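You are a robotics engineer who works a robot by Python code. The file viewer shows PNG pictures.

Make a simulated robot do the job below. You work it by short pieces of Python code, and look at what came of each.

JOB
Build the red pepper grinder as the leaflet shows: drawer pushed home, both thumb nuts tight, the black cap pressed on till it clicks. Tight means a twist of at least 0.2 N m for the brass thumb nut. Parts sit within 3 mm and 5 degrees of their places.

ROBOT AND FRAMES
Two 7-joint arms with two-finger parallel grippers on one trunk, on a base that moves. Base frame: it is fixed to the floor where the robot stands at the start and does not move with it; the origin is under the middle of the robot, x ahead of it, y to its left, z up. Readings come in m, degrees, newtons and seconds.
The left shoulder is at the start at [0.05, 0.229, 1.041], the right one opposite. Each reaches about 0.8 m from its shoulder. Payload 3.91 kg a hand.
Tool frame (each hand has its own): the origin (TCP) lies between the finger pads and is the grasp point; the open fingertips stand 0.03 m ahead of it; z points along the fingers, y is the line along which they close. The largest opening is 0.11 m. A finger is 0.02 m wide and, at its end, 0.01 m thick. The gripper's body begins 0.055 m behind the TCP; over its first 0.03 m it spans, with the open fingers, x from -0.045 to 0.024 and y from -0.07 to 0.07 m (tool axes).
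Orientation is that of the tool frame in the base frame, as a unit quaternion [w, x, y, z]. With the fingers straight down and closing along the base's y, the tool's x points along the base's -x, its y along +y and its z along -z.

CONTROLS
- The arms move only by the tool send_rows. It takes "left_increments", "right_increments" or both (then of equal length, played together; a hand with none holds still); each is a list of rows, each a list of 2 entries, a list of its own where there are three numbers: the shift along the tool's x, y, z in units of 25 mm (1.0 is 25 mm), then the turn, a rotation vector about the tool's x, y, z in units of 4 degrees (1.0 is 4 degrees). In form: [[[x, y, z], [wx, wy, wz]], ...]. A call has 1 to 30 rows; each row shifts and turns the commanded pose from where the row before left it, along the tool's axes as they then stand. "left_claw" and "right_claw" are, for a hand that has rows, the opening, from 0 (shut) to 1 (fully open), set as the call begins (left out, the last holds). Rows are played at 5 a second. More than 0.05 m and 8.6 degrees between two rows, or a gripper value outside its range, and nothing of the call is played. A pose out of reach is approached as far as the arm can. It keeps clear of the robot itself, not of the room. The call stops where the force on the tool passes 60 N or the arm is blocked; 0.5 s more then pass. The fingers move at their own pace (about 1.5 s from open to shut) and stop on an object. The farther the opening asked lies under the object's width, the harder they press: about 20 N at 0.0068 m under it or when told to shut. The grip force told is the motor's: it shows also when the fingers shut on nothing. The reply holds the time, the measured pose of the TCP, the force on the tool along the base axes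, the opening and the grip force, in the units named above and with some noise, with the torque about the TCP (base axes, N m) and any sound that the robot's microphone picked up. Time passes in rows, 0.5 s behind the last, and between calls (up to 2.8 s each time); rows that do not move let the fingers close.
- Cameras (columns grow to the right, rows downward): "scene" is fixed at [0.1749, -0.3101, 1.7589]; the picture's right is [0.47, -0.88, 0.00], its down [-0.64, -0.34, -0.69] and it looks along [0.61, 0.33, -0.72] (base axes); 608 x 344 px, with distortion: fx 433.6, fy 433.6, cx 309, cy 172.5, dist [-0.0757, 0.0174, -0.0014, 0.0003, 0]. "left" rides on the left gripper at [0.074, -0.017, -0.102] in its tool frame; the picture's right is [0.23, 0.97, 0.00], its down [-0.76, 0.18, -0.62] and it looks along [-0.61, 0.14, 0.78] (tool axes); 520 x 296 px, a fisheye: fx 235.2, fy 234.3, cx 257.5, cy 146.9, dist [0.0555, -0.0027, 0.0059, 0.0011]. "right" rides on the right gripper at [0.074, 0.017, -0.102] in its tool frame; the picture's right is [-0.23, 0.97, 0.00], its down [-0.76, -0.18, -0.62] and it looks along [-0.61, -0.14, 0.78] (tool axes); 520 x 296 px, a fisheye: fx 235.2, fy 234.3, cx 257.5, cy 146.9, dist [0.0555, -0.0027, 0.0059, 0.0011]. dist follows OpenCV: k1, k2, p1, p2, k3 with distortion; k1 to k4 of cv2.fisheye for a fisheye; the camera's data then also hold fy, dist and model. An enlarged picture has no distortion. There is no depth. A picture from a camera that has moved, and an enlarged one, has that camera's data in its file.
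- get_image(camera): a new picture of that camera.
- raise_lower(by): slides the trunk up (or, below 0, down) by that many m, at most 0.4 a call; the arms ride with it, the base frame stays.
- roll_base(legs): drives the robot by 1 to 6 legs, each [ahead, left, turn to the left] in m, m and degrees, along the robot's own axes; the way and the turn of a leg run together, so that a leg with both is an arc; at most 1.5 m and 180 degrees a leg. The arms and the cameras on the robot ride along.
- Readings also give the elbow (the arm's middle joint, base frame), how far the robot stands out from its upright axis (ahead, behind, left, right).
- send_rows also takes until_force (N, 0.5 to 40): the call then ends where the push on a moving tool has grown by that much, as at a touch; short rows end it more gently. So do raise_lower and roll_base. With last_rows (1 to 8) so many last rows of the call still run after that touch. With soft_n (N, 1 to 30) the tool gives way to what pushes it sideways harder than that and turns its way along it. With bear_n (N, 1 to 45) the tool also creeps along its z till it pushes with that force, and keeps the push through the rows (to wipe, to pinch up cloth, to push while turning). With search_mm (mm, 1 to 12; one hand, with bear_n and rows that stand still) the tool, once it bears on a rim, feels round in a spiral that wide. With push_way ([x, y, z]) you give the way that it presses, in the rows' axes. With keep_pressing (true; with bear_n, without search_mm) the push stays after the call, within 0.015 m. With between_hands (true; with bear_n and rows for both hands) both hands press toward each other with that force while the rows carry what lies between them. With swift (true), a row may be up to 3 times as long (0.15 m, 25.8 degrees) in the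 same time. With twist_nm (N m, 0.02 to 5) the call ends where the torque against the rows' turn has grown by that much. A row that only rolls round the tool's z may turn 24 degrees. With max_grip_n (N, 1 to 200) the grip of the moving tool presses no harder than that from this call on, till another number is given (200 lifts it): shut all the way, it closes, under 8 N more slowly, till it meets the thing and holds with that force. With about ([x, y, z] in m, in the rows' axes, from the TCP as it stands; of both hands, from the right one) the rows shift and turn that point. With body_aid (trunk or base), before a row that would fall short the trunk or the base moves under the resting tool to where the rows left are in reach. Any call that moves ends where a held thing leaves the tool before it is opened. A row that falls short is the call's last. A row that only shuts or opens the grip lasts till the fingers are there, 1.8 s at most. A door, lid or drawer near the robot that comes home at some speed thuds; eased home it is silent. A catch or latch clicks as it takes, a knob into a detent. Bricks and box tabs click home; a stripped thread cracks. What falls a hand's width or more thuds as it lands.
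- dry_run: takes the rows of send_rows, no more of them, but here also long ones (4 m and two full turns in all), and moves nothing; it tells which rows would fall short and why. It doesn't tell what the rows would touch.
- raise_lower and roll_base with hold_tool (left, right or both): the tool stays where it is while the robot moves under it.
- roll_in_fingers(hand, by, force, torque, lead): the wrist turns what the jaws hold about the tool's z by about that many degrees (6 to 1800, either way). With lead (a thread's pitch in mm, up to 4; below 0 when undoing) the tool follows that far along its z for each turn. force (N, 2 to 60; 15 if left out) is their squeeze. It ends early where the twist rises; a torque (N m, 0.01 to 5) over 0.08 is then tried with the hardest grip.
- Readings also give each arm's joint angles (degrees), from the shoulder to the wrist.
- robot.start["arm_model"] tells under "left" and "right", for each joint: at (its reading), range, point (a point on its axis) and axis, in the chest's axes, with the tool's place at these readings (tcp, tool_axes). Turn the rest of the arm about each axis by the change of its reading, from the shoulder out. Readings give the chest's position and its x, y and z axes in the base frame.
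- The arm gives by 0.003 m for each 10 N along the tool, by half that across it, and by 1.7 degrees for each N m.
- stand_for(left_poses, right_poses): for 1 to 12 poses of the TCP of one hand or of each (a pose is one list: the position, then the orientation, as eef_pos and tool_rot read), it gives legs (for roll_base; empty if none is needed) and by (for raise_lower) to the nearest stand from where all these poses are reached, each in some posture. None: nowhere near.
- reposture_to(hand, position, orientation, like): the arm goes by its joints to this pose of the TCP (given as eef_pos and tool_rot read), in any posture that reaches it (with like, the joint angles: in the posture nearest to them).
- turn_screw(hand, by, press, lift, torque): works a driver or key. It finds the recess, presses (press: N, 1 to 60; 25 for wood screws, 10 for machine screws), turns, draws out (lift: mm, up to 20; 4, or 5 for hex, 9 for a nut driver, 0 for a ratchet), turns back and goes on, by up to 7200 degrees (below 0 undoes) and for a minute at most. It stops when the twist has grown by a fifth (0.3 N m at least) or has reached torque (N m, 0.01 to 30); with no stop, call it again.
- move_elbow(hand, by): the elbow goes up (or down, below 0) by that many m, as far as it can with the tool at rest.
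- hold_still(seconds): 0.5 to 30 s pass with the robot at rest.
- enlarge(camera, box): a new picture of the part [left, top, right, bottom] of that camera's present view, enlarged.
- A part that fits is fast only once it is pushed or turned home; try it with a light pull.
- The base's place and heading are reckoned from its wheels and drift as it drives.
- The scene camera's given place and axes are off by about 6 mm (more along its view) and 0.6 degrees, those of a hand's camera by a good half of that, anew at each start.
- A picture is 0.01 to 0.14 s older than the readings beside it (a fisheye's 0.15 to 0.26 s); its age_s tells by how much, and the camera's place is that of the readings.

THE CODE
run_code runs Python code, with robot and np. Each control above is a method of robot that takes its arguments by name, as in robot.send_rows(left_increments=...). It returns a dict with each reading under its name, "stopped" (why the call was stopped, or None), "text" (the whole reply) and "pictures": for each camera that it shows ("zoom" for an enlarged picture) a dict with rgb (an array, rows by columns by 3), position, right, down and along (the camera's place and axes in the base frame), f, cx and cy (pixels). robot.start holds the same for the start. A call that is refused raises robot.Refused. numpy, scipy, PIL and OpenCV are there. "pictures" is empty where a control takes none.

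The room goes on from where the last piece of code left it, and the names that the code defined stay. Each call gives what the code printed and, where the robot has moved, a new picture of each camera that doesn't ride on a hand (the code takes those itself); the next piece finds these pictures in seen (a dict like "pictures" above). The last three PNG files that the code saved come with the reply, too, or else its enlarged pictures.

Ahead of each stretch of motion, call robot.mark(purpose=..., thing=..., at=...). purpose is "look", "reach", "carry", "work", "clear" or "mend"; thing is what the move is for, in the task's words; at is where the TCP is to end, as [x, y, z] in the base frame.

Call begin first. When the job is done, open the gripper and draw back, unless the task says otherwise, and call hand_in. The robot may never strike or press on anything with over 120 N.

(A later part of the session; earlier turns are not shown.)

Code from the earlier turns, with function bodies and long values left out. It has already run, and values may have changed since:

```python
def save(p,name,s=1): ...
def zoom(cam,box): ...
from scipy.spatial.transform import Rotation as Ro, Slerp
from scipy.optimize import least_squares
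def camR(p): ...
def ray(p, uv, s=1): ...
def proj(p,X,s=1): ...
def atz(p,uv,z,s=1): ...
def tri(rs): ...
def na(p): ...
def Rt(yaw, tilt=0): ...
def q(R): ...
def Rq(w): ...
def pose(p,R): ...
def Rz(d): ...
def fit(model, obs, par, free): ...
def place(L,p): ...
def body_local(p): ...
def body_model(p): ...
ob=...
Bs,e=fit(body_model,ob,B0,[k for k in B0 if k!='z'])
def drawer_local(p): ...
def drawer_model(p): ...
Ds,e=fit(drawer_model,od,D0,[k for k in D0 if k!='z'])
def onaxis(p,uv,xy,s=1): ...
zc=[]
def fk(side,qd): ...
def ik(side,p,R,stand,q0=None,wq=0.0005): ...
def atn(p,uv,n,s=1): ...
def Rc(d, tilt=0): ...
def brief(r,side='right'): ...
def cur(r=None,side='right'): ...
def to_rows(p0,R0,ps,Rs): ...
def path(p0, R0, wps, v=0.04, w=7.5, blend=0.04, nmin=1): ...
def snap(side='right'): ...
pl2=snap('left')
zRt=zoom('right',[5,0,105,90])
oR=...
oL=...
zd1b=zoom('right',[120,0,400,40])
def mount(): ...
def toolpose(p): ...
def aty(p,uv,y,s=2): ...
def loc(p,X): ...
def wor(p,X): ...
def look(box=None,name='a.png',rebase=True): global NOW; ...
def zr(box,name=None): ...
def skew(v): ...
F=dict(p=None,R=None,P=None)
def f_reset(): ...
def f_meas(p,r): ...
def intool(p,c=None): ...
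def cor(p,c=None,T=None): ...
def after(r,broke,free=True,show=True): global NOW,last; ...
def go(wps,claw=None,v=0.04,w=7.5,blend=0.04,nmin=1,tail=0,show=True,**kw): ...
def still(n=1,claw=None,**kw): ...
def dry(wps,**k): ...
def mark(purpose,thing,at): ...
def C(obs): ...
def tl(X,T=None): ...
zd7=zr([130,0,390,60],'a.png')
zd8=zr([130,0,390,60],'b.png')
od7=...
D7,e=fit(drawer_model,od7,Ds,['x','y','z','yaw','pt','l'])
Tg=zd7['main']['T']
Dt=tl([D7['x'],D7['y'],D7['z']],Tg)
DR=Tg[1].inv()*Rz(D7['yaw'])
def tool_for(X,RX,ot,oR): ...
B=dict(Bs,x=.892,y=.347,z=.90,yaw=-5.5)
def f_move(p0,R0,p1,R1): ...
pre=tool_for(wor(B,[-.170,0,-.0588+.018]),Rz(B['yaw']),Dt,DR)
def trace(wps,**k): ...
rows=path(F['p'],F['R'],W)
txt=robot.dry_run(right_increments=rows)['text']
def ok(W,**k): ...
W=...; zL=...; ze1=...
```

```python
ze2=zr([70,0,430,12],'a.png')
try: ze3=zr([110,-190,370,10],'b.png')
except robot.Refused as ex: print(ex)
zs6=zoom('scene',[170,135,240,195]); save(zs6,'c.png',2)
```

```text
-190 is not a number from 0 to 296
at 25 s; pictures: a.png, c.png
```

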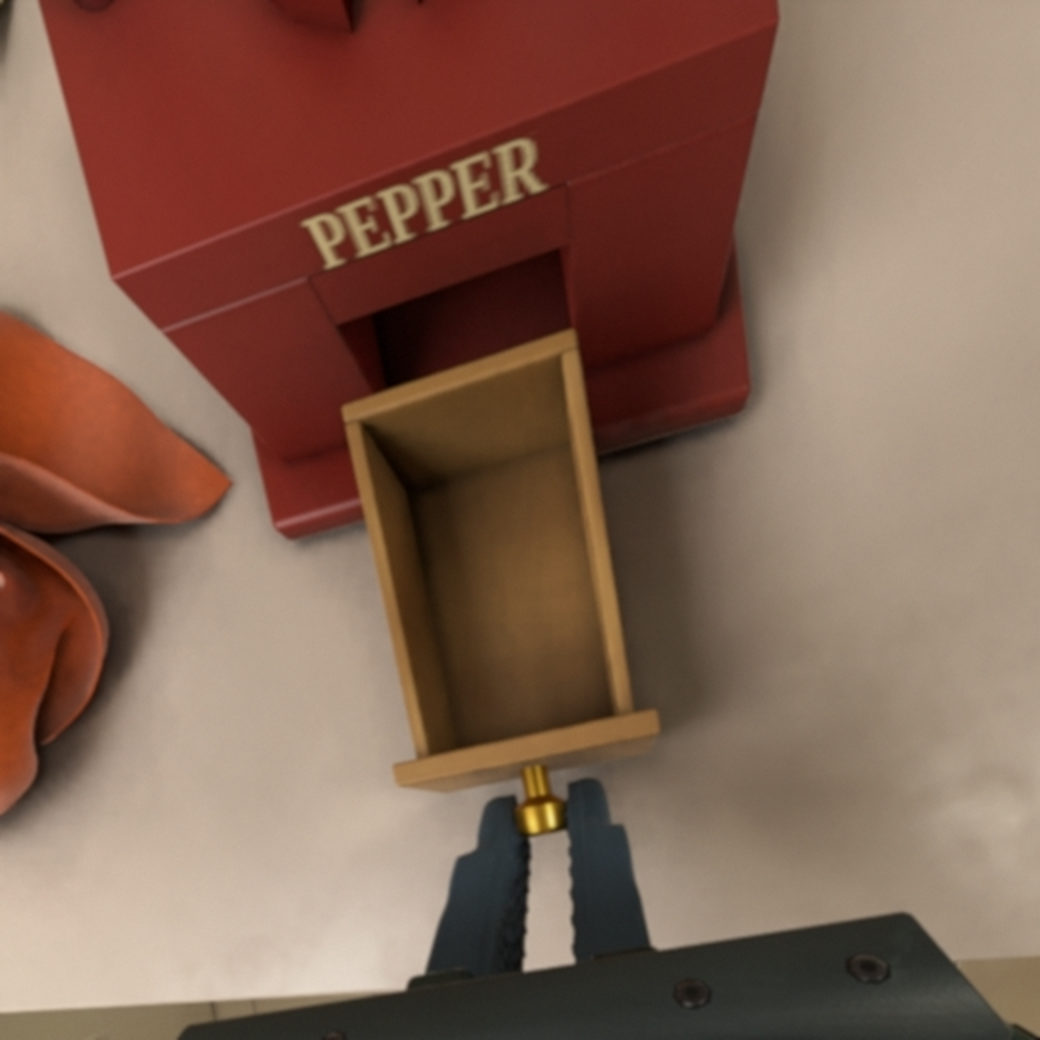

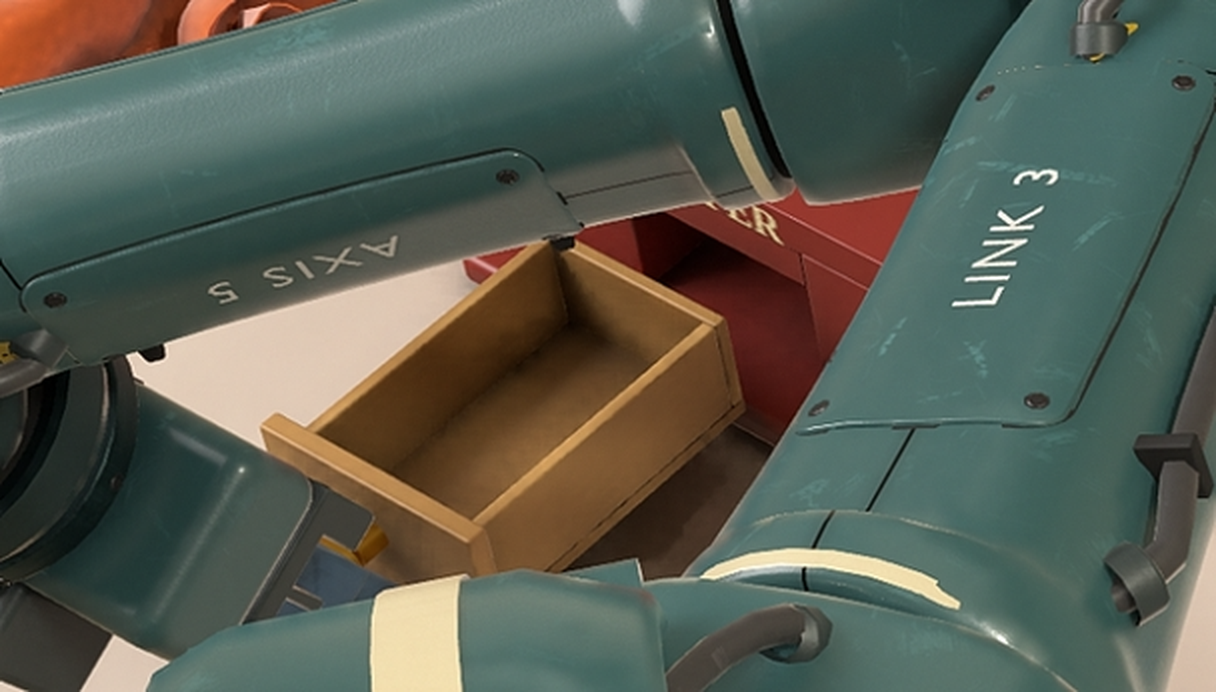

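```python
def xf(p,t,R):
    o=dict(p); o['position']=t+R.apply(np.array(p['position'],float))
    for k in ('right','down','along'): o[k]=R.apply(np.array(p[k],float))
    return o
def leftfix(z):
    m=snap('left'); R=Ro.from_matrix(camR(pl2))*Ro.from_matrix(camR(m)).inv(); o=xf(z,np.zeros(3),R); o['position']=np.array(pl2['position']); return o
zLf=leftfix(zL)
oe=[(cor(ze2),2,n,uv) for n,uv in dict(FL=(112,277),FR=(779,19),OTL=(338,325),OTR=(567,246),FLb=(281,462),FRb=(714,328),gflb=(352,33)).items()]+[(cor(ze1),2,n,uv) for n,uv in dict(OTL=(176,165),OTR=(533,42),FLb=(98,377),FRb=(755,174)).items()]
groups=dict(scene=ob,left=oL,r0=C(oR),r1=oe)
dims=['d','h','ow','oh','py','sh','st','gox','goy','gix','giy','ch']
def res(x):
    p=dict(Bs); p.update(zip(dims,x[:12])); L=body_local(p); out=[]
    for i,(g,o) in enumerate(groups.items()):
        t=x[12+6*i:15+6*i]; a=x[15+6*i:18+6*i]; R=Ro.from_euler('xyz',a,degrees=True)
        out+= [proj(pic,t+R.apply(L[n]),s)[0]-uv for pic,s,n,uv in o]; out.append(a[:2]/0.4)
    return np.concatenate(out)
x0=np.r_[[Bs[k] for k in dims],np.tile([.895,.35,.897,0,0,-5.5],4)]
s=least_squares(res,x0,x_scale=np.r_[[1e-3]*12,np.tile([1e-3]*3+[1]*3,4)],loss='soft_l1',f_scale=1.5)
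BD=dict(Bs); BD.update(zip(dims,s.x[:12])); print({k:round(BD[k]*1000,1) for k in dims},np.sqrt(np.mean(s.fun**2))); print(s.x[12:].reshape(4,6))
BP={g:(s.x[12+6*i:15+6*i],Ro.from_euler('xyz',s.x[15+6*i:18+6*i],degrees=True)) for i,g in enumerate(groups)}
def inb(p,g):
    t,R=BP[g]; return xf(p,-R.inv().apply(t),R.inv())
def place(L,p): 
    R=Ro.from_euler('xyz',[p.get('angx',0),p.get('angy',0),p['yaw']],degrees=True); o=np.array([p['x'],p['y'],p['z']]); return {k:o+R.apply(v) for k,v in L.items()}
odr=[(inb(cor(ze1),'r1'),2,n,uv) for n,uv in dict(RL=(184,291),RR=(543,169),PRi=(670,755),PRo=(675,792),PLo=(268,874),PLi=(263,842)).items()]
odl=[(inb(zLf,'left'),2,n,uv) for n,uv in dict(RL=(667,670),RR=(516,510)).items()]
ods=[(inb(zs6,'scene'),2,n,uv) for n,uv in dict(RR=(727,317),RRb=(747,407),PLi=(275,412),PLo=(260,427)).items()]
d0=dict(D7,x=-.17,y=0,z=-.04,yaw=0,angx=0,angy=0)
fit(drawer_model,odr,d0,['x','y','z','yaw'])
De,e=fit(drawer_model,odr+odl+ods,d0,['x','y','z','yaw','angx','angy','l','w','pw']); print(e.T)
t,R=NOW['T']; print('by grasp',BP['r1'][1].inv().apply(t+R.apply(Dt)-BP['r1'][0]),(BP['r1'][1].inv()*R*DR).as_euler('xyz',degrees=True))
```

```text
{'d': np.float64(51.4), 'h': np.float64(58.8), 'ow': np.float64(31.0), 'oh': np.float64(34.6), 'py': np.float64(58.2), 'sh': np.float64(53.9), 'st': np.float64(72.2), 'gox': np.float64(28.0), 'goy': np.float64(7.1), 'gix': np.float64(22.8), 'giy': np.float64(5.4), 'ch': np.float64(7.3)} 1.4844232464788791
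[[ 0.8999  0.3621  0.896   0.2865  0.1524 -5.8268]
 [ 0.8964  0.3372  0.8928 -0.4802 -0.7408 -5.098 ]
 [ 0.8903  0.3505  0.888   0.2     0.0746 -5.3442]
 [ 0.8849  0.3461  0.9013 -0.4745  0.4325 -5.7871]]
{'x': -0.1658, 'y': -0.0002, 'z': -0.0459, 'yaw': 0.5773, 'l': 0.0874, 'w': 0.0294, 'h': 0.0323, 'pw': 0.0348, 'ph': 0.0366, 'pt': 0.0059, 'kl': 0.0246, 'kz': 0.0198, 'angx': 0, 'angy': 0} rms px 1.04
{'x': -0.166, 'y': 0.0, 'z': -0.0474, 'yaw': 0.6824, 'l': 0.0892, 'w': 0.0299, 'h': 0.0323, 'pw': 0.0353, 'ph': 0.0366, 'pt': 0.0059, 'kl': 0.0246, 'kz': 0.0198, 'angx': -0.2615, 'angy': 0.6729} rms px 1.79
[[-0.2719 -1.3857 -0.6917 -0.0524  0.4123 -1.9647 -3.9276 -5.7334  1.1768 -0.1807  2.5049 -0.1396]
 [ 1.1935  2.1939 -0.7621 -0.417   2.302   0.3876  0.9943  0.5025 -0.4284  0.1149  0.6986  0.0427]]
by grasp [-0.1654 -0.     -0.0453] [ 0.2944 -0.4487  0.5903]
at 25 s; pictures: none, as the robot has not moved
```

```python
B=dict(BD,x=.8849,y=.3461,z=.9013,yaw=-5.7)
t,R=F['p'],F['R']; o=t+R.apply(Dt)
Rn=Rz(-0.55)*R; on=o+Rz(B['yaw']).apply([.0205,0,-.0108])
W=[(on-Rn.apply(Dt),Rn)]
r=go(W,v=0.008,tail=2)
ze4=zr([130,0,390,20],'a.png')
zL2=leftfix(zoom('left',[70,15,130,65])); save(zL2,'b.png',2)
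zs7=zoom('scene',[185,140,235,180]); save(zs7,'c.png',2)
```

```text
t 26.6 stop None pos [0.7089, 0.3622, 0.8836] F [0.1, -0.4, -0.2] T [0.02, 0.0, -0.04] open 0.0144 grip 20.2 q [84.1, 33.8, -101.0, 115.0, -122.6, 99.6, 132.0] elb [0.7778, 0.1242, 1.1087]
    {'left_mean force': [-0.26, 0.11, -0.45], 'right_mean force': [-0.11, 0.34, -0.56], "right joints allow a turn about the tool's z of": [50.0, -320.0]}
    est [0.7064 0.363  0.8838] innov [ 3.22  0.12 -2.49 -0.01  0.05  0.02]
at 27 s; pictures: scene, a.png, b.png, c.png
```

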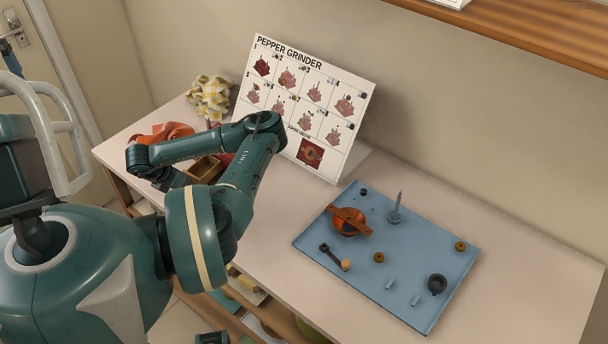

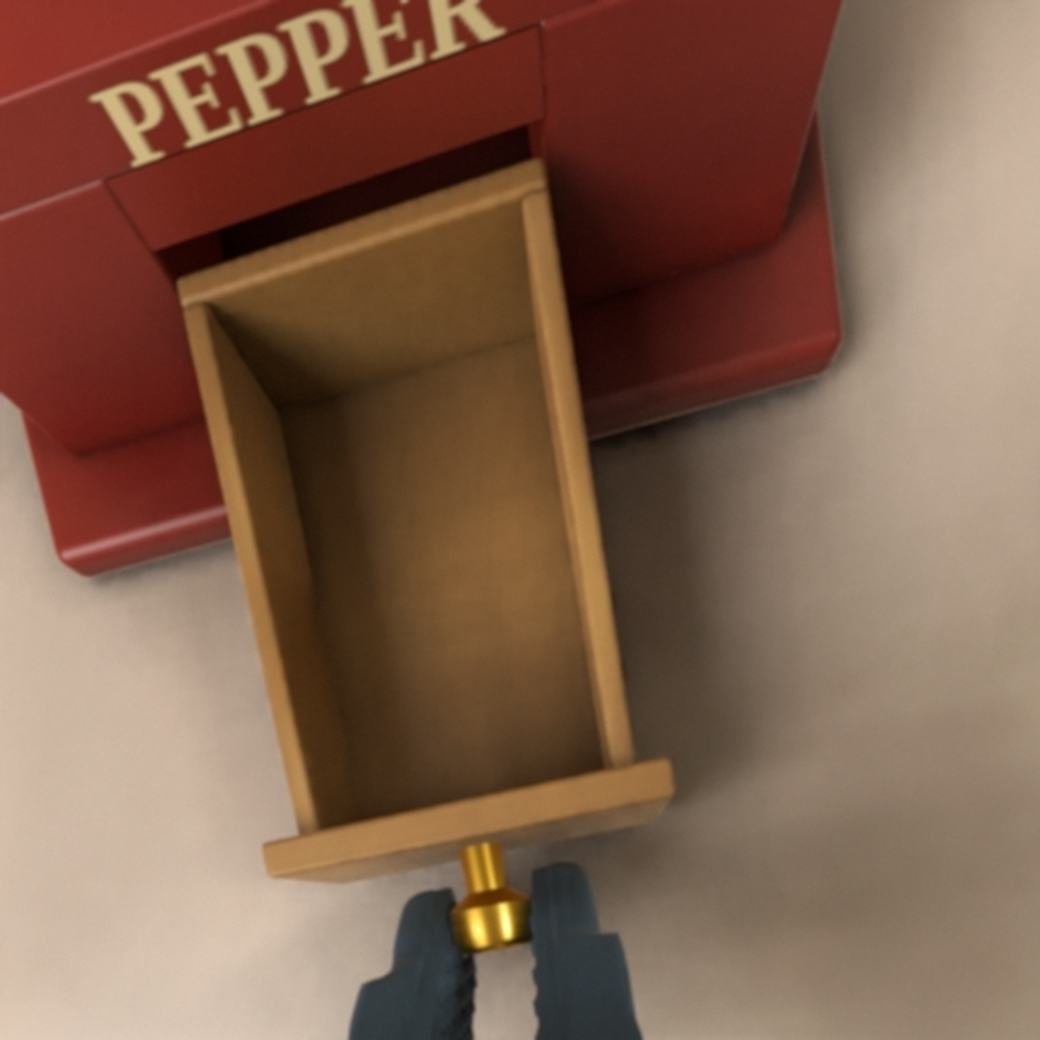

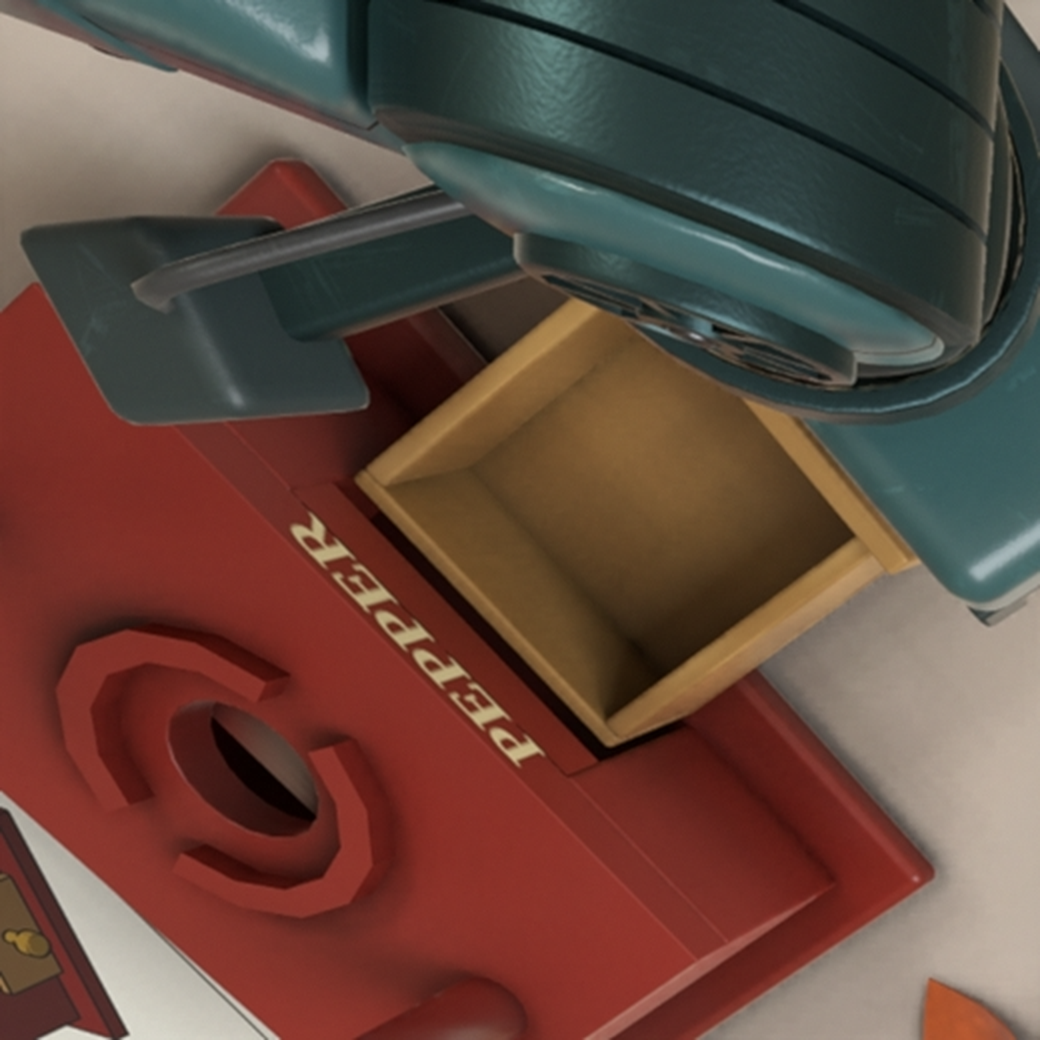

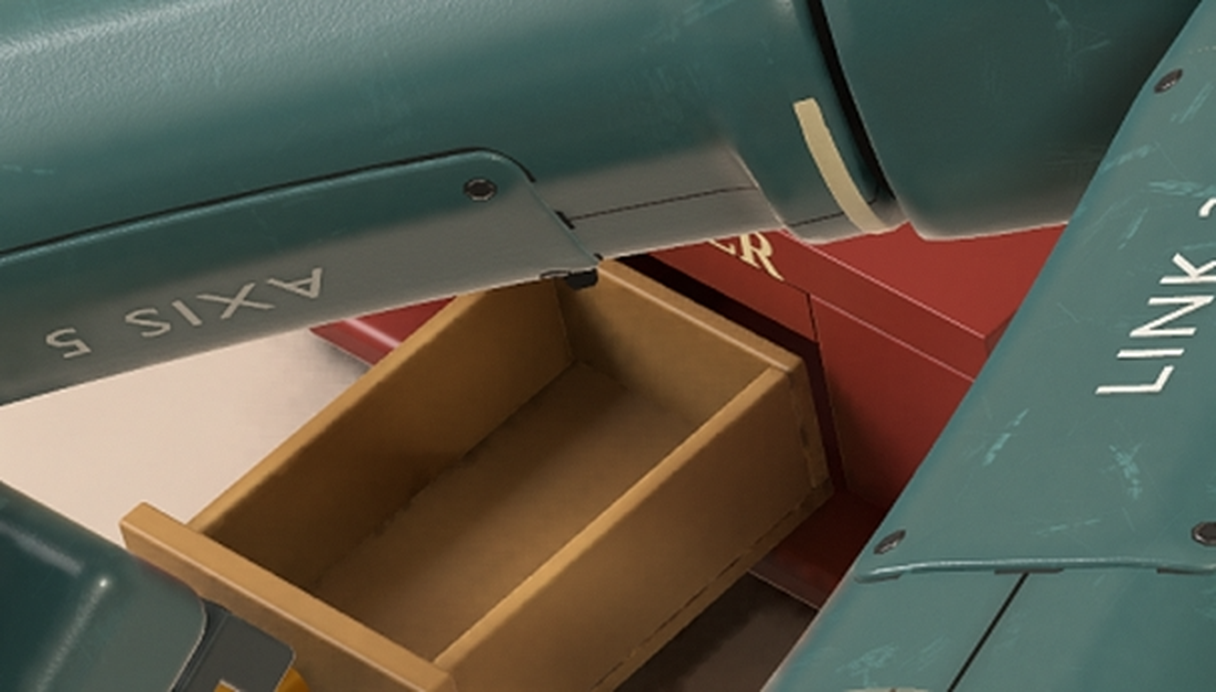

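```python
oe4=[(cor(ze4),2,n,uv) for n,uv in dict(OTL=(155,251),OTR=(545,119),FLb=(77,454),FRb=(779,241)).items()]
b0=dict(BD,x=.885,y=.346,z=.901,yaw=-5.7)
B4,e=fit(body_model,oe4,b0,['x','y','z','yaw'])
B1,e=fit(body_model,oe[-4:],b0,['x','y','z','yaw'])
print(loc(B4,ze4['main']['T'][0]),loc(B1,ze1['main']['T'][0]))
BP['r4']=(np.array([B4[k] for k in 'xyz']),Rz(B4['yaw']))
odr=[(inb(cor(ze4),'r4'),2,n,uv) for n,uv in dict(RL=(177,281),RR=(542,157),PRi=(670,757),PRo=(675,794),PLo=(268,876),PLi=(263,843)).items()]
L=body_local(BD)
print(proj(inb(zL2,'left'),[L['OTL'],L['OTR'],L['FL'],L['FLb']],2),proj(inb(zs7,'scene'),[L['OTR'],L['FR'],L['OBR']],2))
odl=[(inb(zL2,'left'),2,n,uv) for n,uv in dict(RL=(608,750),RR=(354,477)).items()]
ods=[(inb(zs7,'scene'),2,n,uv) for n,uv in dict(RR=(804,359),RRb=(832,491),PLi=(142,502),PLo=(119,523)).items()]
De,e=fit(drawer_model,odr+ods,dict(De),['x','y','z','yaw','angx','angy']); print(e.T); print(drawer_model(De))
```

```text
{'x': 0.8842, 'y': 0.3467, 'z': 0.9027, 'yaw': -5.4551, 'd': np.float64(0.0514), 'w': 0.0721, 'h': np.float64(0.0588), 'ow': np.float64(0.031), 'oh': np.float64(0.0346), 'py': np.float64(0.0582), 'sh': np.float64(0.0539), 'st': np.float64(0.0722), 'gox': np.float64(0.028), 'goy': np.float64(0.0071), 'gix': np.float64(0.0228), 'giy': np.float64(0.0054), 'ch': np.float64(0.0073)} rms px 2.27
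{'x': 0.8851, 'y': 0.3461, 'z': 0.901, 'yaw': -5.3237, 'd': np.float64(0.0514), 'w': 0.0721, 'h': np.float64(0.0588), 'ow': np.float64(0.031), 'oh': np.float64(0.0346), 'py': np.float64(0.0582), 'sh': np.float64(0.0539), 'st': np.float64(0.0722), 'gox': np.float64(0.028), 'goy': np.float64(0.0071), 'gix': np.float64(0.0228), 'giy': np.float64(0.0054), 'ch': np.float64(0.0073)} rms px 2.69
[-0.1785 -0.0007 -0.0189] [-0.2016 -0.0002 -0.0051]
[[592.0164 763.0843]
 [325.0581 485.0288]
 [689.4983 960.3828]
 [827.8071 883.8373]] [[817.1615 343.5999]
 [984.5362 337.9287]
 [845.278  486.0172]]
{'x': -0.1425, 'y': 0.0003, 'z': -0.0602, 'yaw': -0.2884, 'l': 0.0892, 'w': 0.0299, 'h': 0.0323, 'pw': 0.0353, 'ph': 0.0366, 'pt': 0.0059, 'kl': 0.0246, 'kz': 0.0198, 'angx': -0.5332, 'angy': -0.5371} rms px 1.29
[[ 0.2902  0.0187 -0.53   -0.0941  1.9159 -0.7949  0.4378  1.4676 -1.1946 -4.1852]
 [-1.4461  0.3813 -1.4242 -1.0808  0.2254 -0.6694  0.1728  0.7791  0.4678  0.8336]]
{'RL': array([-0.0535,  0.0301, -0.0273]), 'RR': array([-0.0538, -0.0298, -0.0267]), 'RLb': array([-0.0532,  0.0298, -0.0596]), 'RRb': array([-0.0535, -0.0301, -0.059 ]), 'PLi': array([-0.1427,  0.0359, -0.0239]), 'PRi': array([-0.143 , -0.0346, -0.0233]), 'PLo': array([-0.1485,  0.0359, -0.024 ]), 'PRo': array([-0.1489, -0.0346, -0.0233]), 'PLib': array([-0.1423,  0.0356, -0.0605]), 'PLob': array([-0.1482,  0.0356, -0.0605]), 'PRob': array([-0.1486, -0.0349, -0.0599]), 'SLt': array([-0.1426,  0.0305, -0.0281]), 'SRt': array([-0.1429, -0.0293, -0.0276]), 'K': array([-0.1673,  0.0006, -0.0406])}
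at 27 s; pictures: none, as the robot has not moved
```

```python
B=dict(BD,x=.8846,y=.3464,z=.902,yaw=-5.6)
t,R=F['p'],F['R']; Rb=Rz(B['yaw']); o=t+R.apply(Dt)
Rn=Rb*Ro.from_euler('xyz',[0.2,0.5,0.15],degrees=True)*Rb.inv()*R
W=[(o+Rb.apply([.001,-.0002,.0017])-Rn.apply(Dt),Rn),(o+Rb.apply([.078,-.0002,.0019])-Rn.apply(Dt),Rn)]
mark('work','drawer',W[-1][0]+Rb.apply([.013,0,0]))
r=go(W,v=0.005,blend=0,tail=2,until_force=2.5)
ze5=zr([130,0,390,60],'a.png')
zL3=leftfix(zoom('left',[50,0,150,85])); save(zL3,'b.png',2)
```

```text
t 30.8 stop None pos [0.7847, 0.3543, 0.8857] F [0.0, 0.8, -0.6] T [-0.03, 0.01, 0.01] open 0.0144 grip 20.3 q [85.3, 41.8, -100.5, 108.5, -124.0, 92.2, 119.2] elb [0.7863, 0.082, 1.1125]
    {'left_mean force': [-0.19, 0.01, 0.03], 'right_mean force': [0.28, 0.2, -0.43], "right joints allow a turn about the tool's z of": [80.0, -300.0]}
    est [0.7843 0.3545 0.8859] innov [-0.1  -0.63 -0.22  0.12 -0.25 -0.1 ]
at 31 s; pictures: scene, a.png, b.png
```

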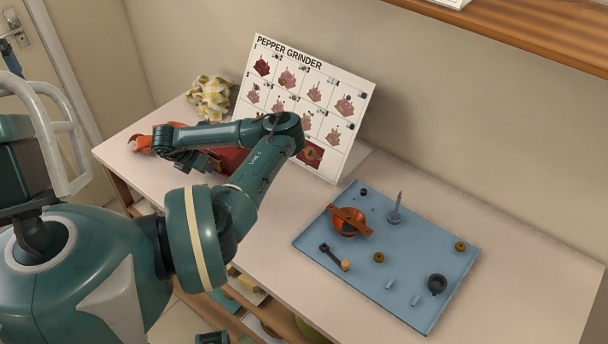

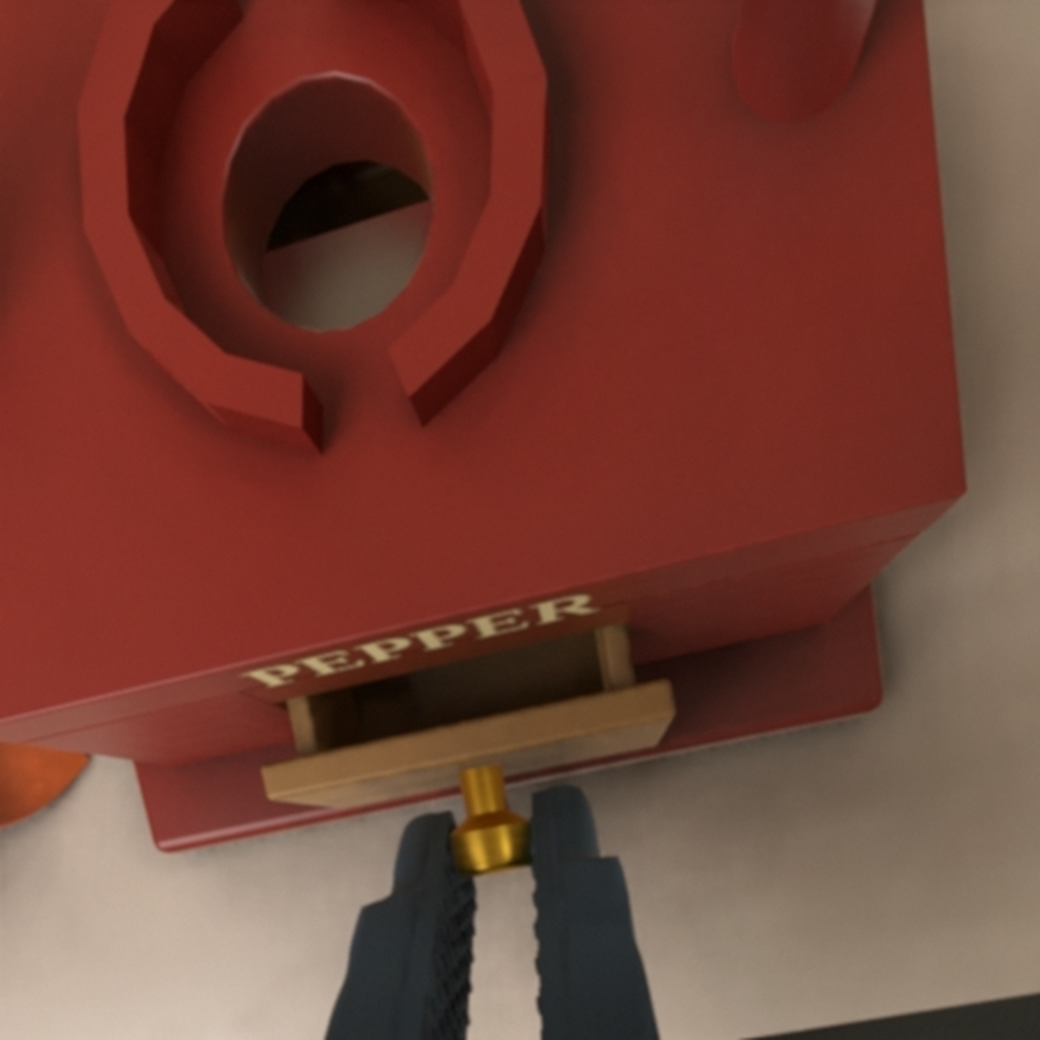

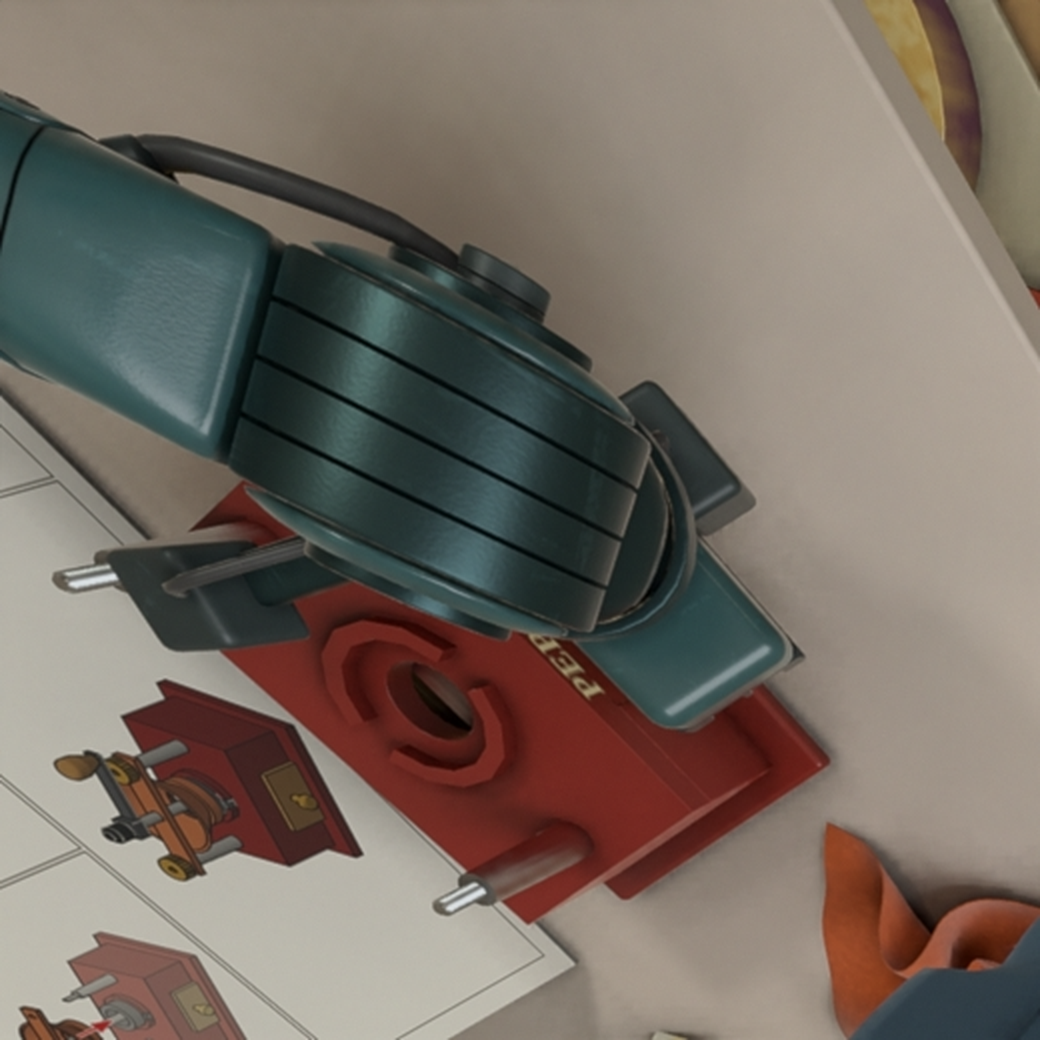

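```python
r=go([(F['p']+Rb.apply([.0155,0,0]),F['R'])],v=0.002,blend=0,tail=2,until_force=5)
print(r['text'][-600:] if r['stopped'] else '')
ze6=zr([130,0,390,60],'a.png')
ze7=zr([70,0,430,12],'c.png')
zL3=leftfix(zoom('left',[50,0,150,85])); save(zL3,'b.png',2)
```

```text
t 33.2 stop stopped in row 10 (right hand): the force on the tool changed by as much as was asked; the commanded pose now lies on the row's line, as far along as the tool got pos [0.7956, 0.3522, 0.8869] F [-0.7, 0.5, -0.2] T [-0.04, 0.02, -0.02] open 0.0144 grip 20.4 q [85.3, 42.6, -100.4, 107.3, -124.2, 91.2, 117.4] elb [0.7823, 0.0783, 1.1188]
    {"right joints allow a turn about the tool's z of": [60.0, -300.0], 'stopped in row 10 (right hand)': "the force on the tool changed by as much as was asked; the commanded pose now lies on the row's line, as far along as the tool got"}
    est [0.7957 0.3524 0.8868] innov [0. 0. 0. 0. 0. 0.]
pper_force: 20.4
right_joint angles: [85.3, 42.6, -100.4, 107.3, -124.2, 91.2, 117.4]
right_elbow: [0.7823, 0.0783, 1.1188]
right joints allow a turn about the tool's z of: [60.0, -300.0]
trunk travel left (down, up): [-0.36, 0.143]
robot x, y, heading: [0.2769, 0.1771, 44.4]
stands out: [0.529, 0.295, 0.41, 0.488]
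chest position: [0.28, 0.1786, 1.1402]
chest axes: [[0.7141, 0.7, 0.0001], [-0.7, 0.7141, -0.0001], [-0.0001, 0.0, 1.0]]
stopped in row 10 (right hand): the force on the tool changed by as much as was asked; the commanded pose now lies on the row's line, as far along as the tool got
at 33 s; pictures: scene, a.png, c.png, b.png
```

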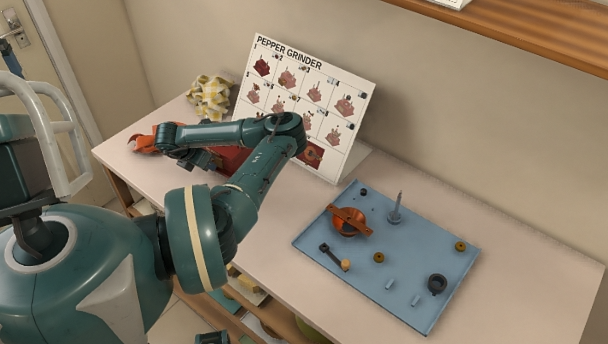

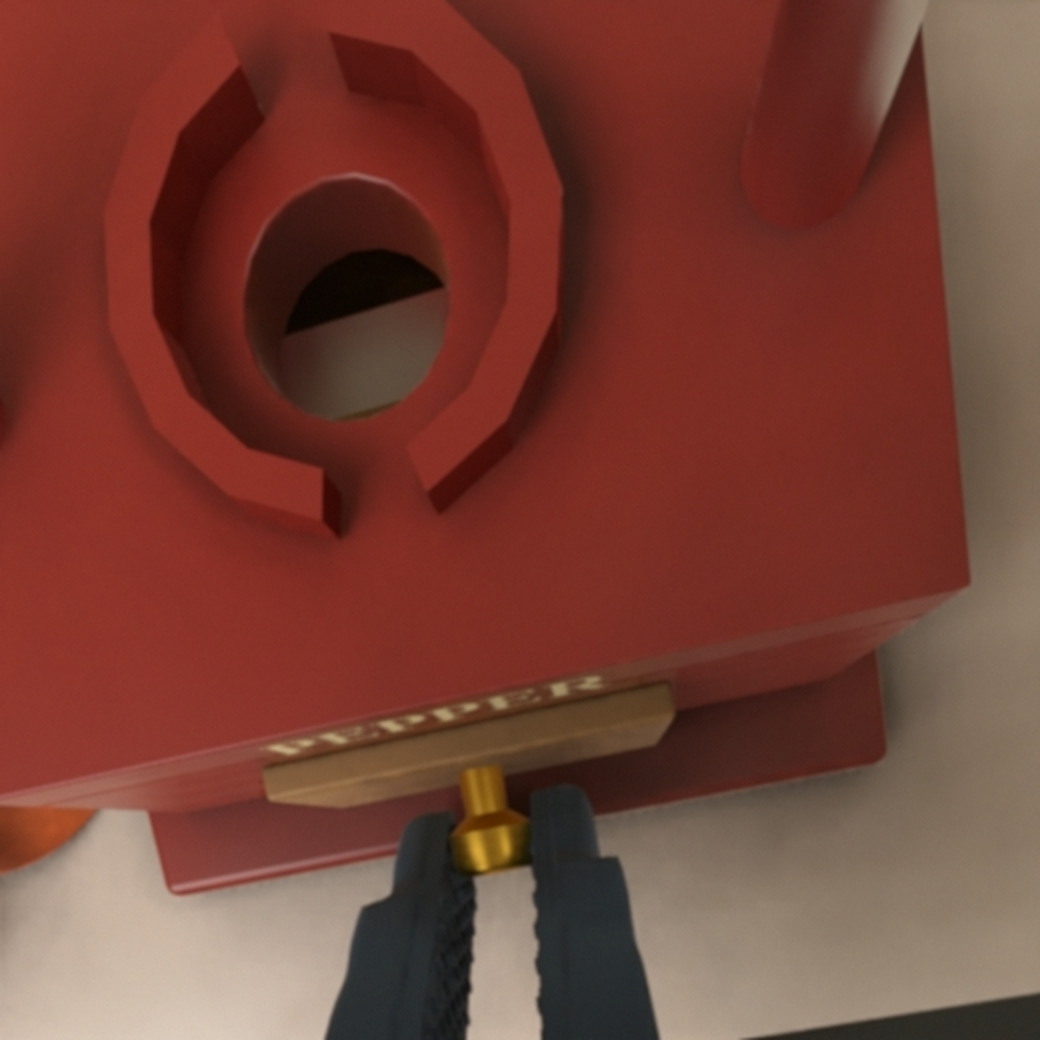

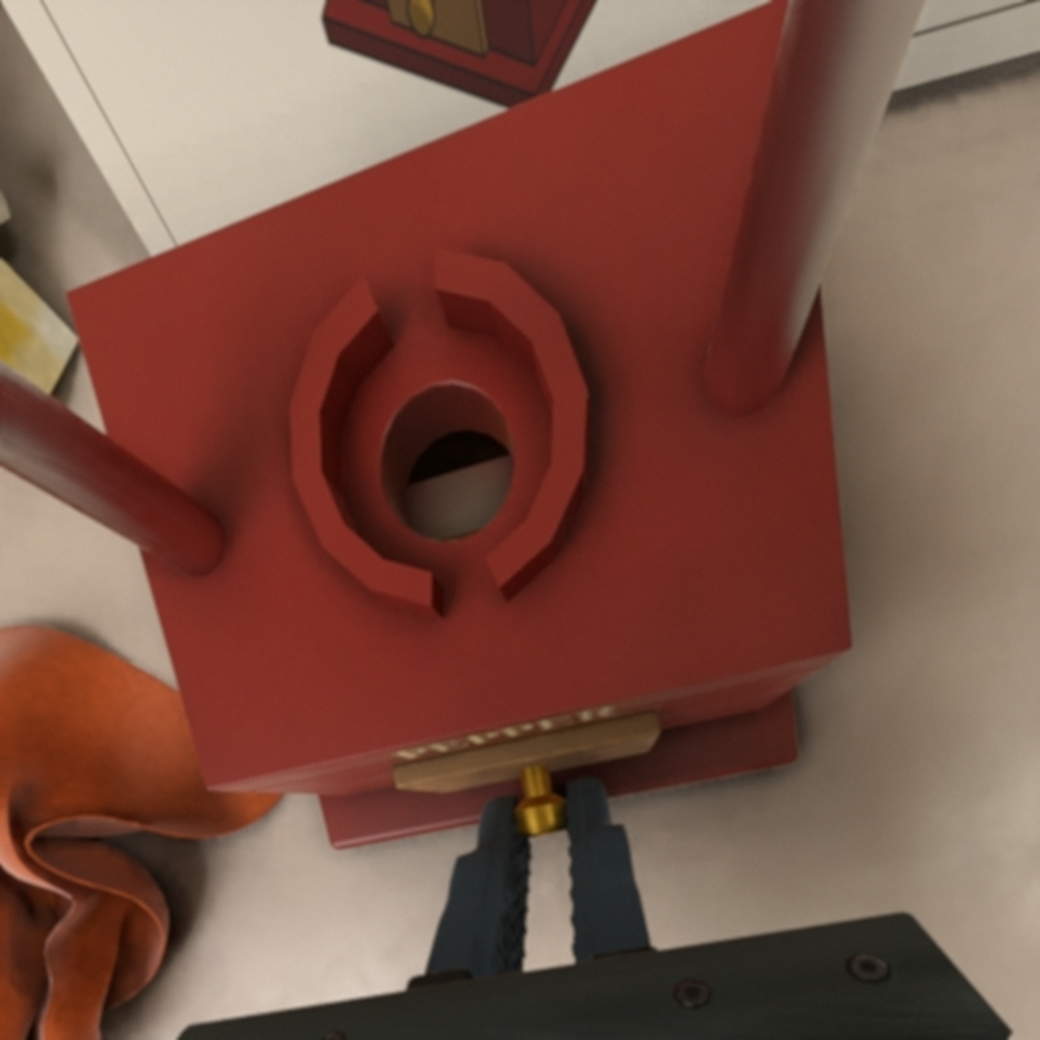

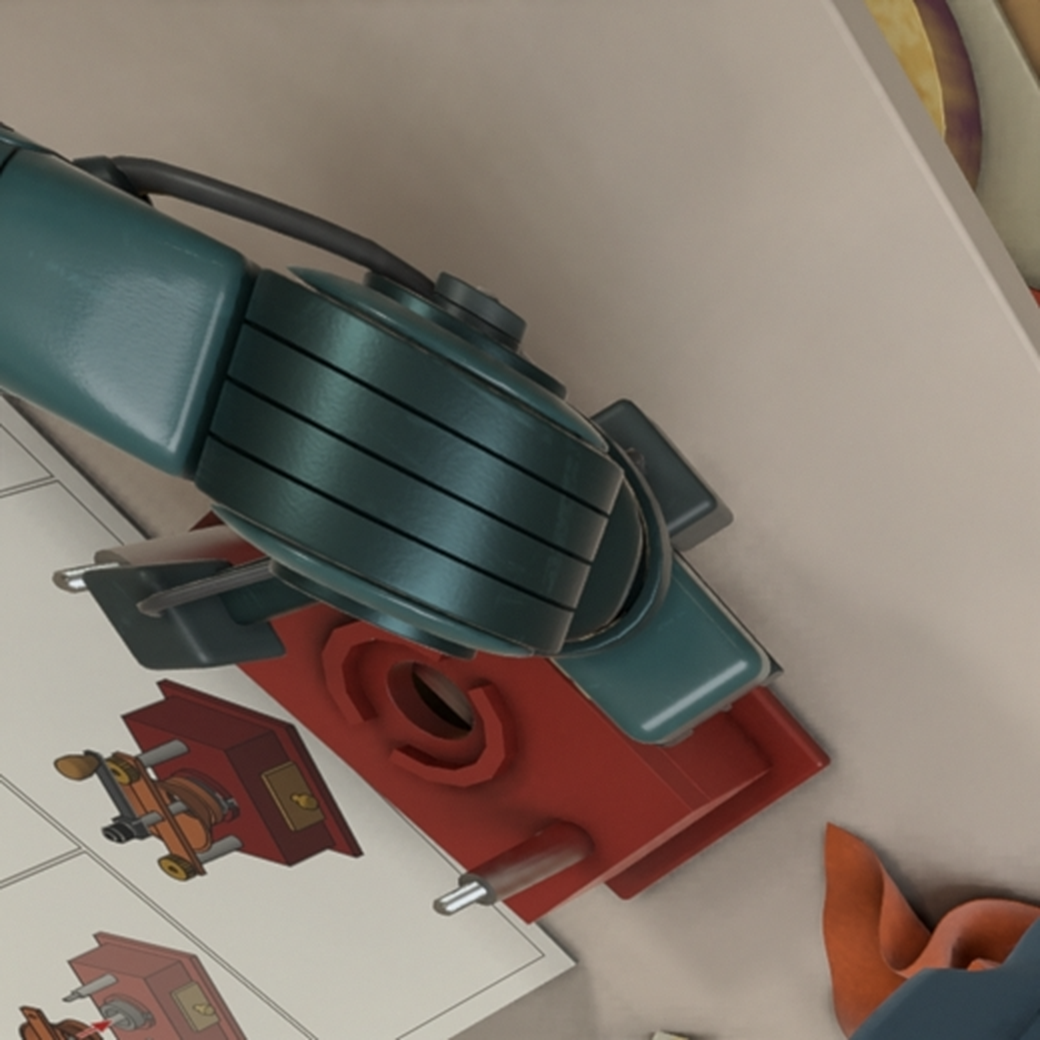

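```python
o7=[(cor(ze7),2,n,uv) for n,uv in dict(FL=(208,789),FR=(851,647),BL=(68,292),gfli=(431,571),gflo=(432,604),gflb=(443,617),gfri=(487,560),gfro=(499,588),gfrb=(507,601),gbri=(436,289),gbro=(436,247),gblo=(365,279),gbli=(378,312)).items()]
B7,e=fit(body_model,o7,dict(B,angx=0,angy=0),['x','y','z','yaw','angx','angy']); print(e.T)
BP['r7']=(np.array([B7[k] for k in 'xyz']),Ro.from_euler('xyz',[B7['angx'],B7['angy'],B7['yaw']],degrees=True))
for uv in [(669,683),(263,768)]: print([atz(inb(cor(ze6),'r7'),uv,z_,2).round(4) for z_ in (-.022,-.0205)])
print([atz(inb(cor(ze6),'r7'),uv,0,2).round(4) for uv in [(244,310),(449,290),(352,173),(335,420)]])
print([atz(inb(cor(ze6),'r7'),uv,.0073,2).round(4) for uv in [(151,220),(155,316),(186,393),(247,447),(511,210),(507,301),(474,384)]])
z=zr([180,40,320,110],'a.png')
```

```text
{'x': 0.8829, 'y': 0.3466, 'z': 0.9027, 'yaw': -5.5714, 'd': np.float64(0.0514), 'w': 0.0721, 'h': np.float64(0.0588), 'ow': np.float64(0.031), 'oh': np.float64(0.0346), 'py': np.float64(0.0582), 'sh': np.float64(0.0539), 'st': np.float64(0.0722), 'gox': np.float64(0.028), 'goy': np.float64(0.0071), 'gix': np.float64(0.0228), 'giy': np.float64(0.0054), 'ch': np.float64(0.0073), 'angx': -0.2497, 'angy': -0.0884} rms px 1.57
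[[-0.519  -0.5617 -0.0023  1.9842 -1.1911  0.2553 -1.0352  0.5673  0.4407 -1.0945  1.3577 -1.2001  0.9358]
 [-1.3915 -0.6642  1.1192  3.1086  0.3558  1.4097 -0.2989 -1.6925  0.9147 -1.358   3.5628 -0.8924 -4.0435]]
[array([-0.0522, -0.0363, -0.022 ]), array([-0.0525, -0.0361, -0.0205])]
[array([-0.052 ,  0.0348, -0.022 ]), array([-0.0522,  0.0342, -0.0205])]
[array([0.0026, 0.0138, 0.    ]), array([-0.0022, -0.0136,  0.    ]), array([ 0.0139, -0.004 ,  0.    ]), array([-0.0133,  0.0045,  0.    ])]
[array([0.0101, 0.0207, 0.0073]), array([-0.0002,  0.023 ,  0.0073]), array([-0.0096,  0.0212,  0.0073]), array([-0.0176,  0.0148,  0.0073]), array([-0.0008, -0.0229,  0.0073]), array([-0.0099, -0.0208,  0.0073]), array([-0.0177, -0.0152,  0.0073])]
at 33 s; pictures: a.png
```

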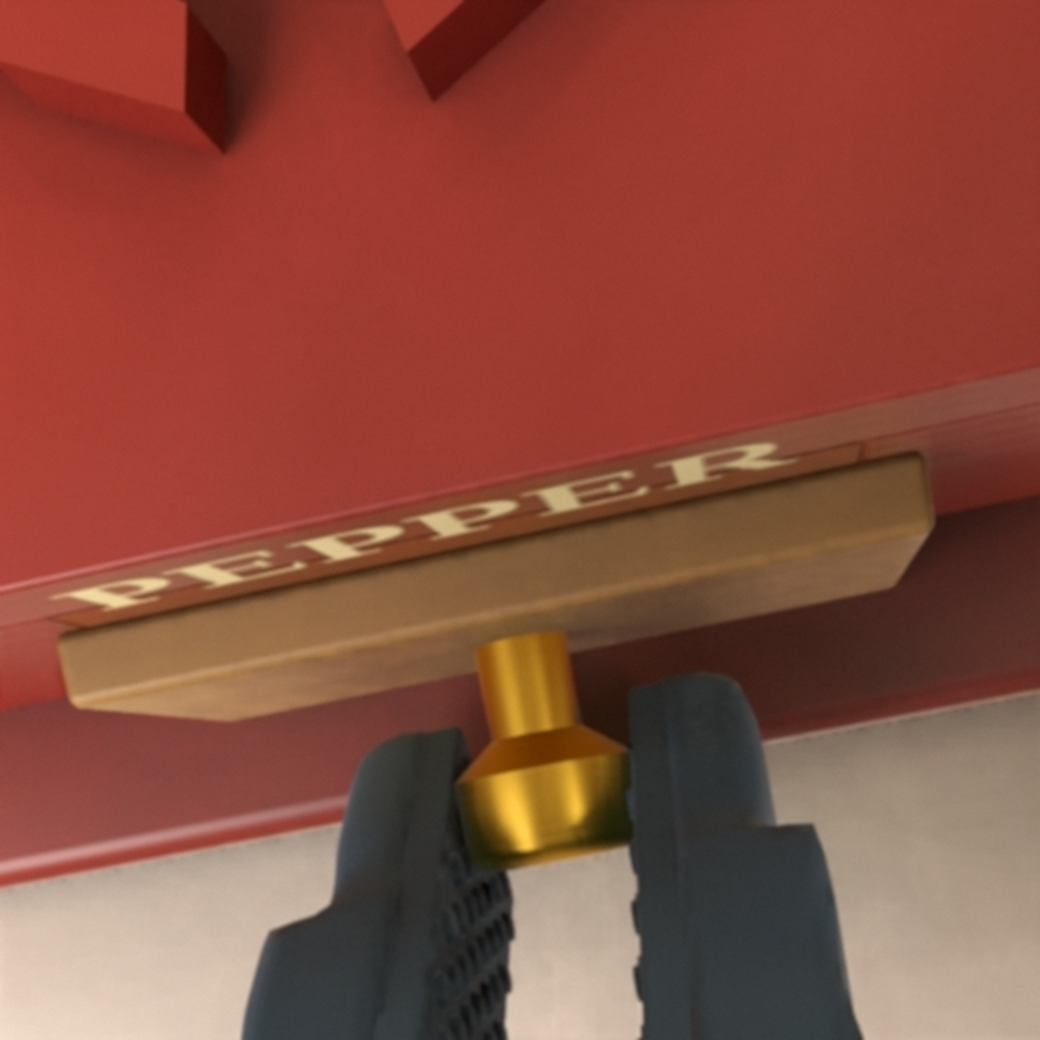

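```python
r=go([(F['p']+Rb.apply([.0013,0,-.0003]),F['R'])],v=0.002,blend=0,tail=2)
z=zr([180,40,320,110],'a.png')
zL3=leftfix(zoom('left',[50,0,150,85])); save(zL3,'b.png',2)
# shaft in the arm's frame, and the turn of its square
print(tri([ray(cor(zd1b),(652,343),2),ray(cor(zRt),(466,858),2)]), atz(cor(zd1b),(652,343),.855,2))
sq=[atz(zc[0],uv,.948,2) for uv in [(625,117),(661,137),(684,112)]]; print(sq,[np.degrees(np.arctan2(*(sq[i+1]-sq[i])[[1,0]])) for i in range(2)],[np.linalg.norm(sq[i+1]-sq[i]) for i in range(2)])
sq=[atz(cor(zd8),uv,.949,2) for uv in [(608,68),(638,64),(601,38)]]; print(sq,np.degrees(np.arctan2(*(sq[1]-sq[0])[[1,0]])),np.degrees(np.arctan2(*(sq[2]-sq[0])[[1,0]])))
```

```text
t 34.1 stop None pos [0.7956, 0.3522, 0.8866] F [-3.9, 0.1, 1.1] T [-0.03, 0.02, -0.01] open 0.0144 grip 20.0 q [85.2, 42.7, -100.3, 107.2, -124.2, 91.1, 117.3] elb [0.7823, 0.0783, 1.1188]
    {'left_mean force': [-0.23, 0.29, -0.04], 'right_mean force': [-3.37, 0.69, 0.4], "right joints allow a turn about the tool's z of": [60.0, -300.0]}
    est [0.797  0.3523 0.8865] innov [-1.31  0.09  0.    0.02  0.06 -0.05]
(array([ 0.8897, -0.1738,  0.8514]), [1.8, 1.8]) [ 0.8906 -0.1751  0.855 ]
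[array([ 0.8987, -0.1749,  0.948 ]), array([ 0.8975, -0.181 ,  0.948 ]), array([ 0.9039, -0.1824,  0.948 ])] [np.float64(-101.21774791618371), np.float64(-12.04763021225969)] [np.float64(0.00629161192899841), np.float64(0.006532381209969908)]
[array([ 0.8853, -0.1745,  0.949 ]), array([ 0.8908, -0.1765,  0.949 ]), array([ 0.8859, -0.1691,  0.949 ])] -21.05878902295355 83.95944507813732
at 34 s; pictures: scene, a.png, b.png
```

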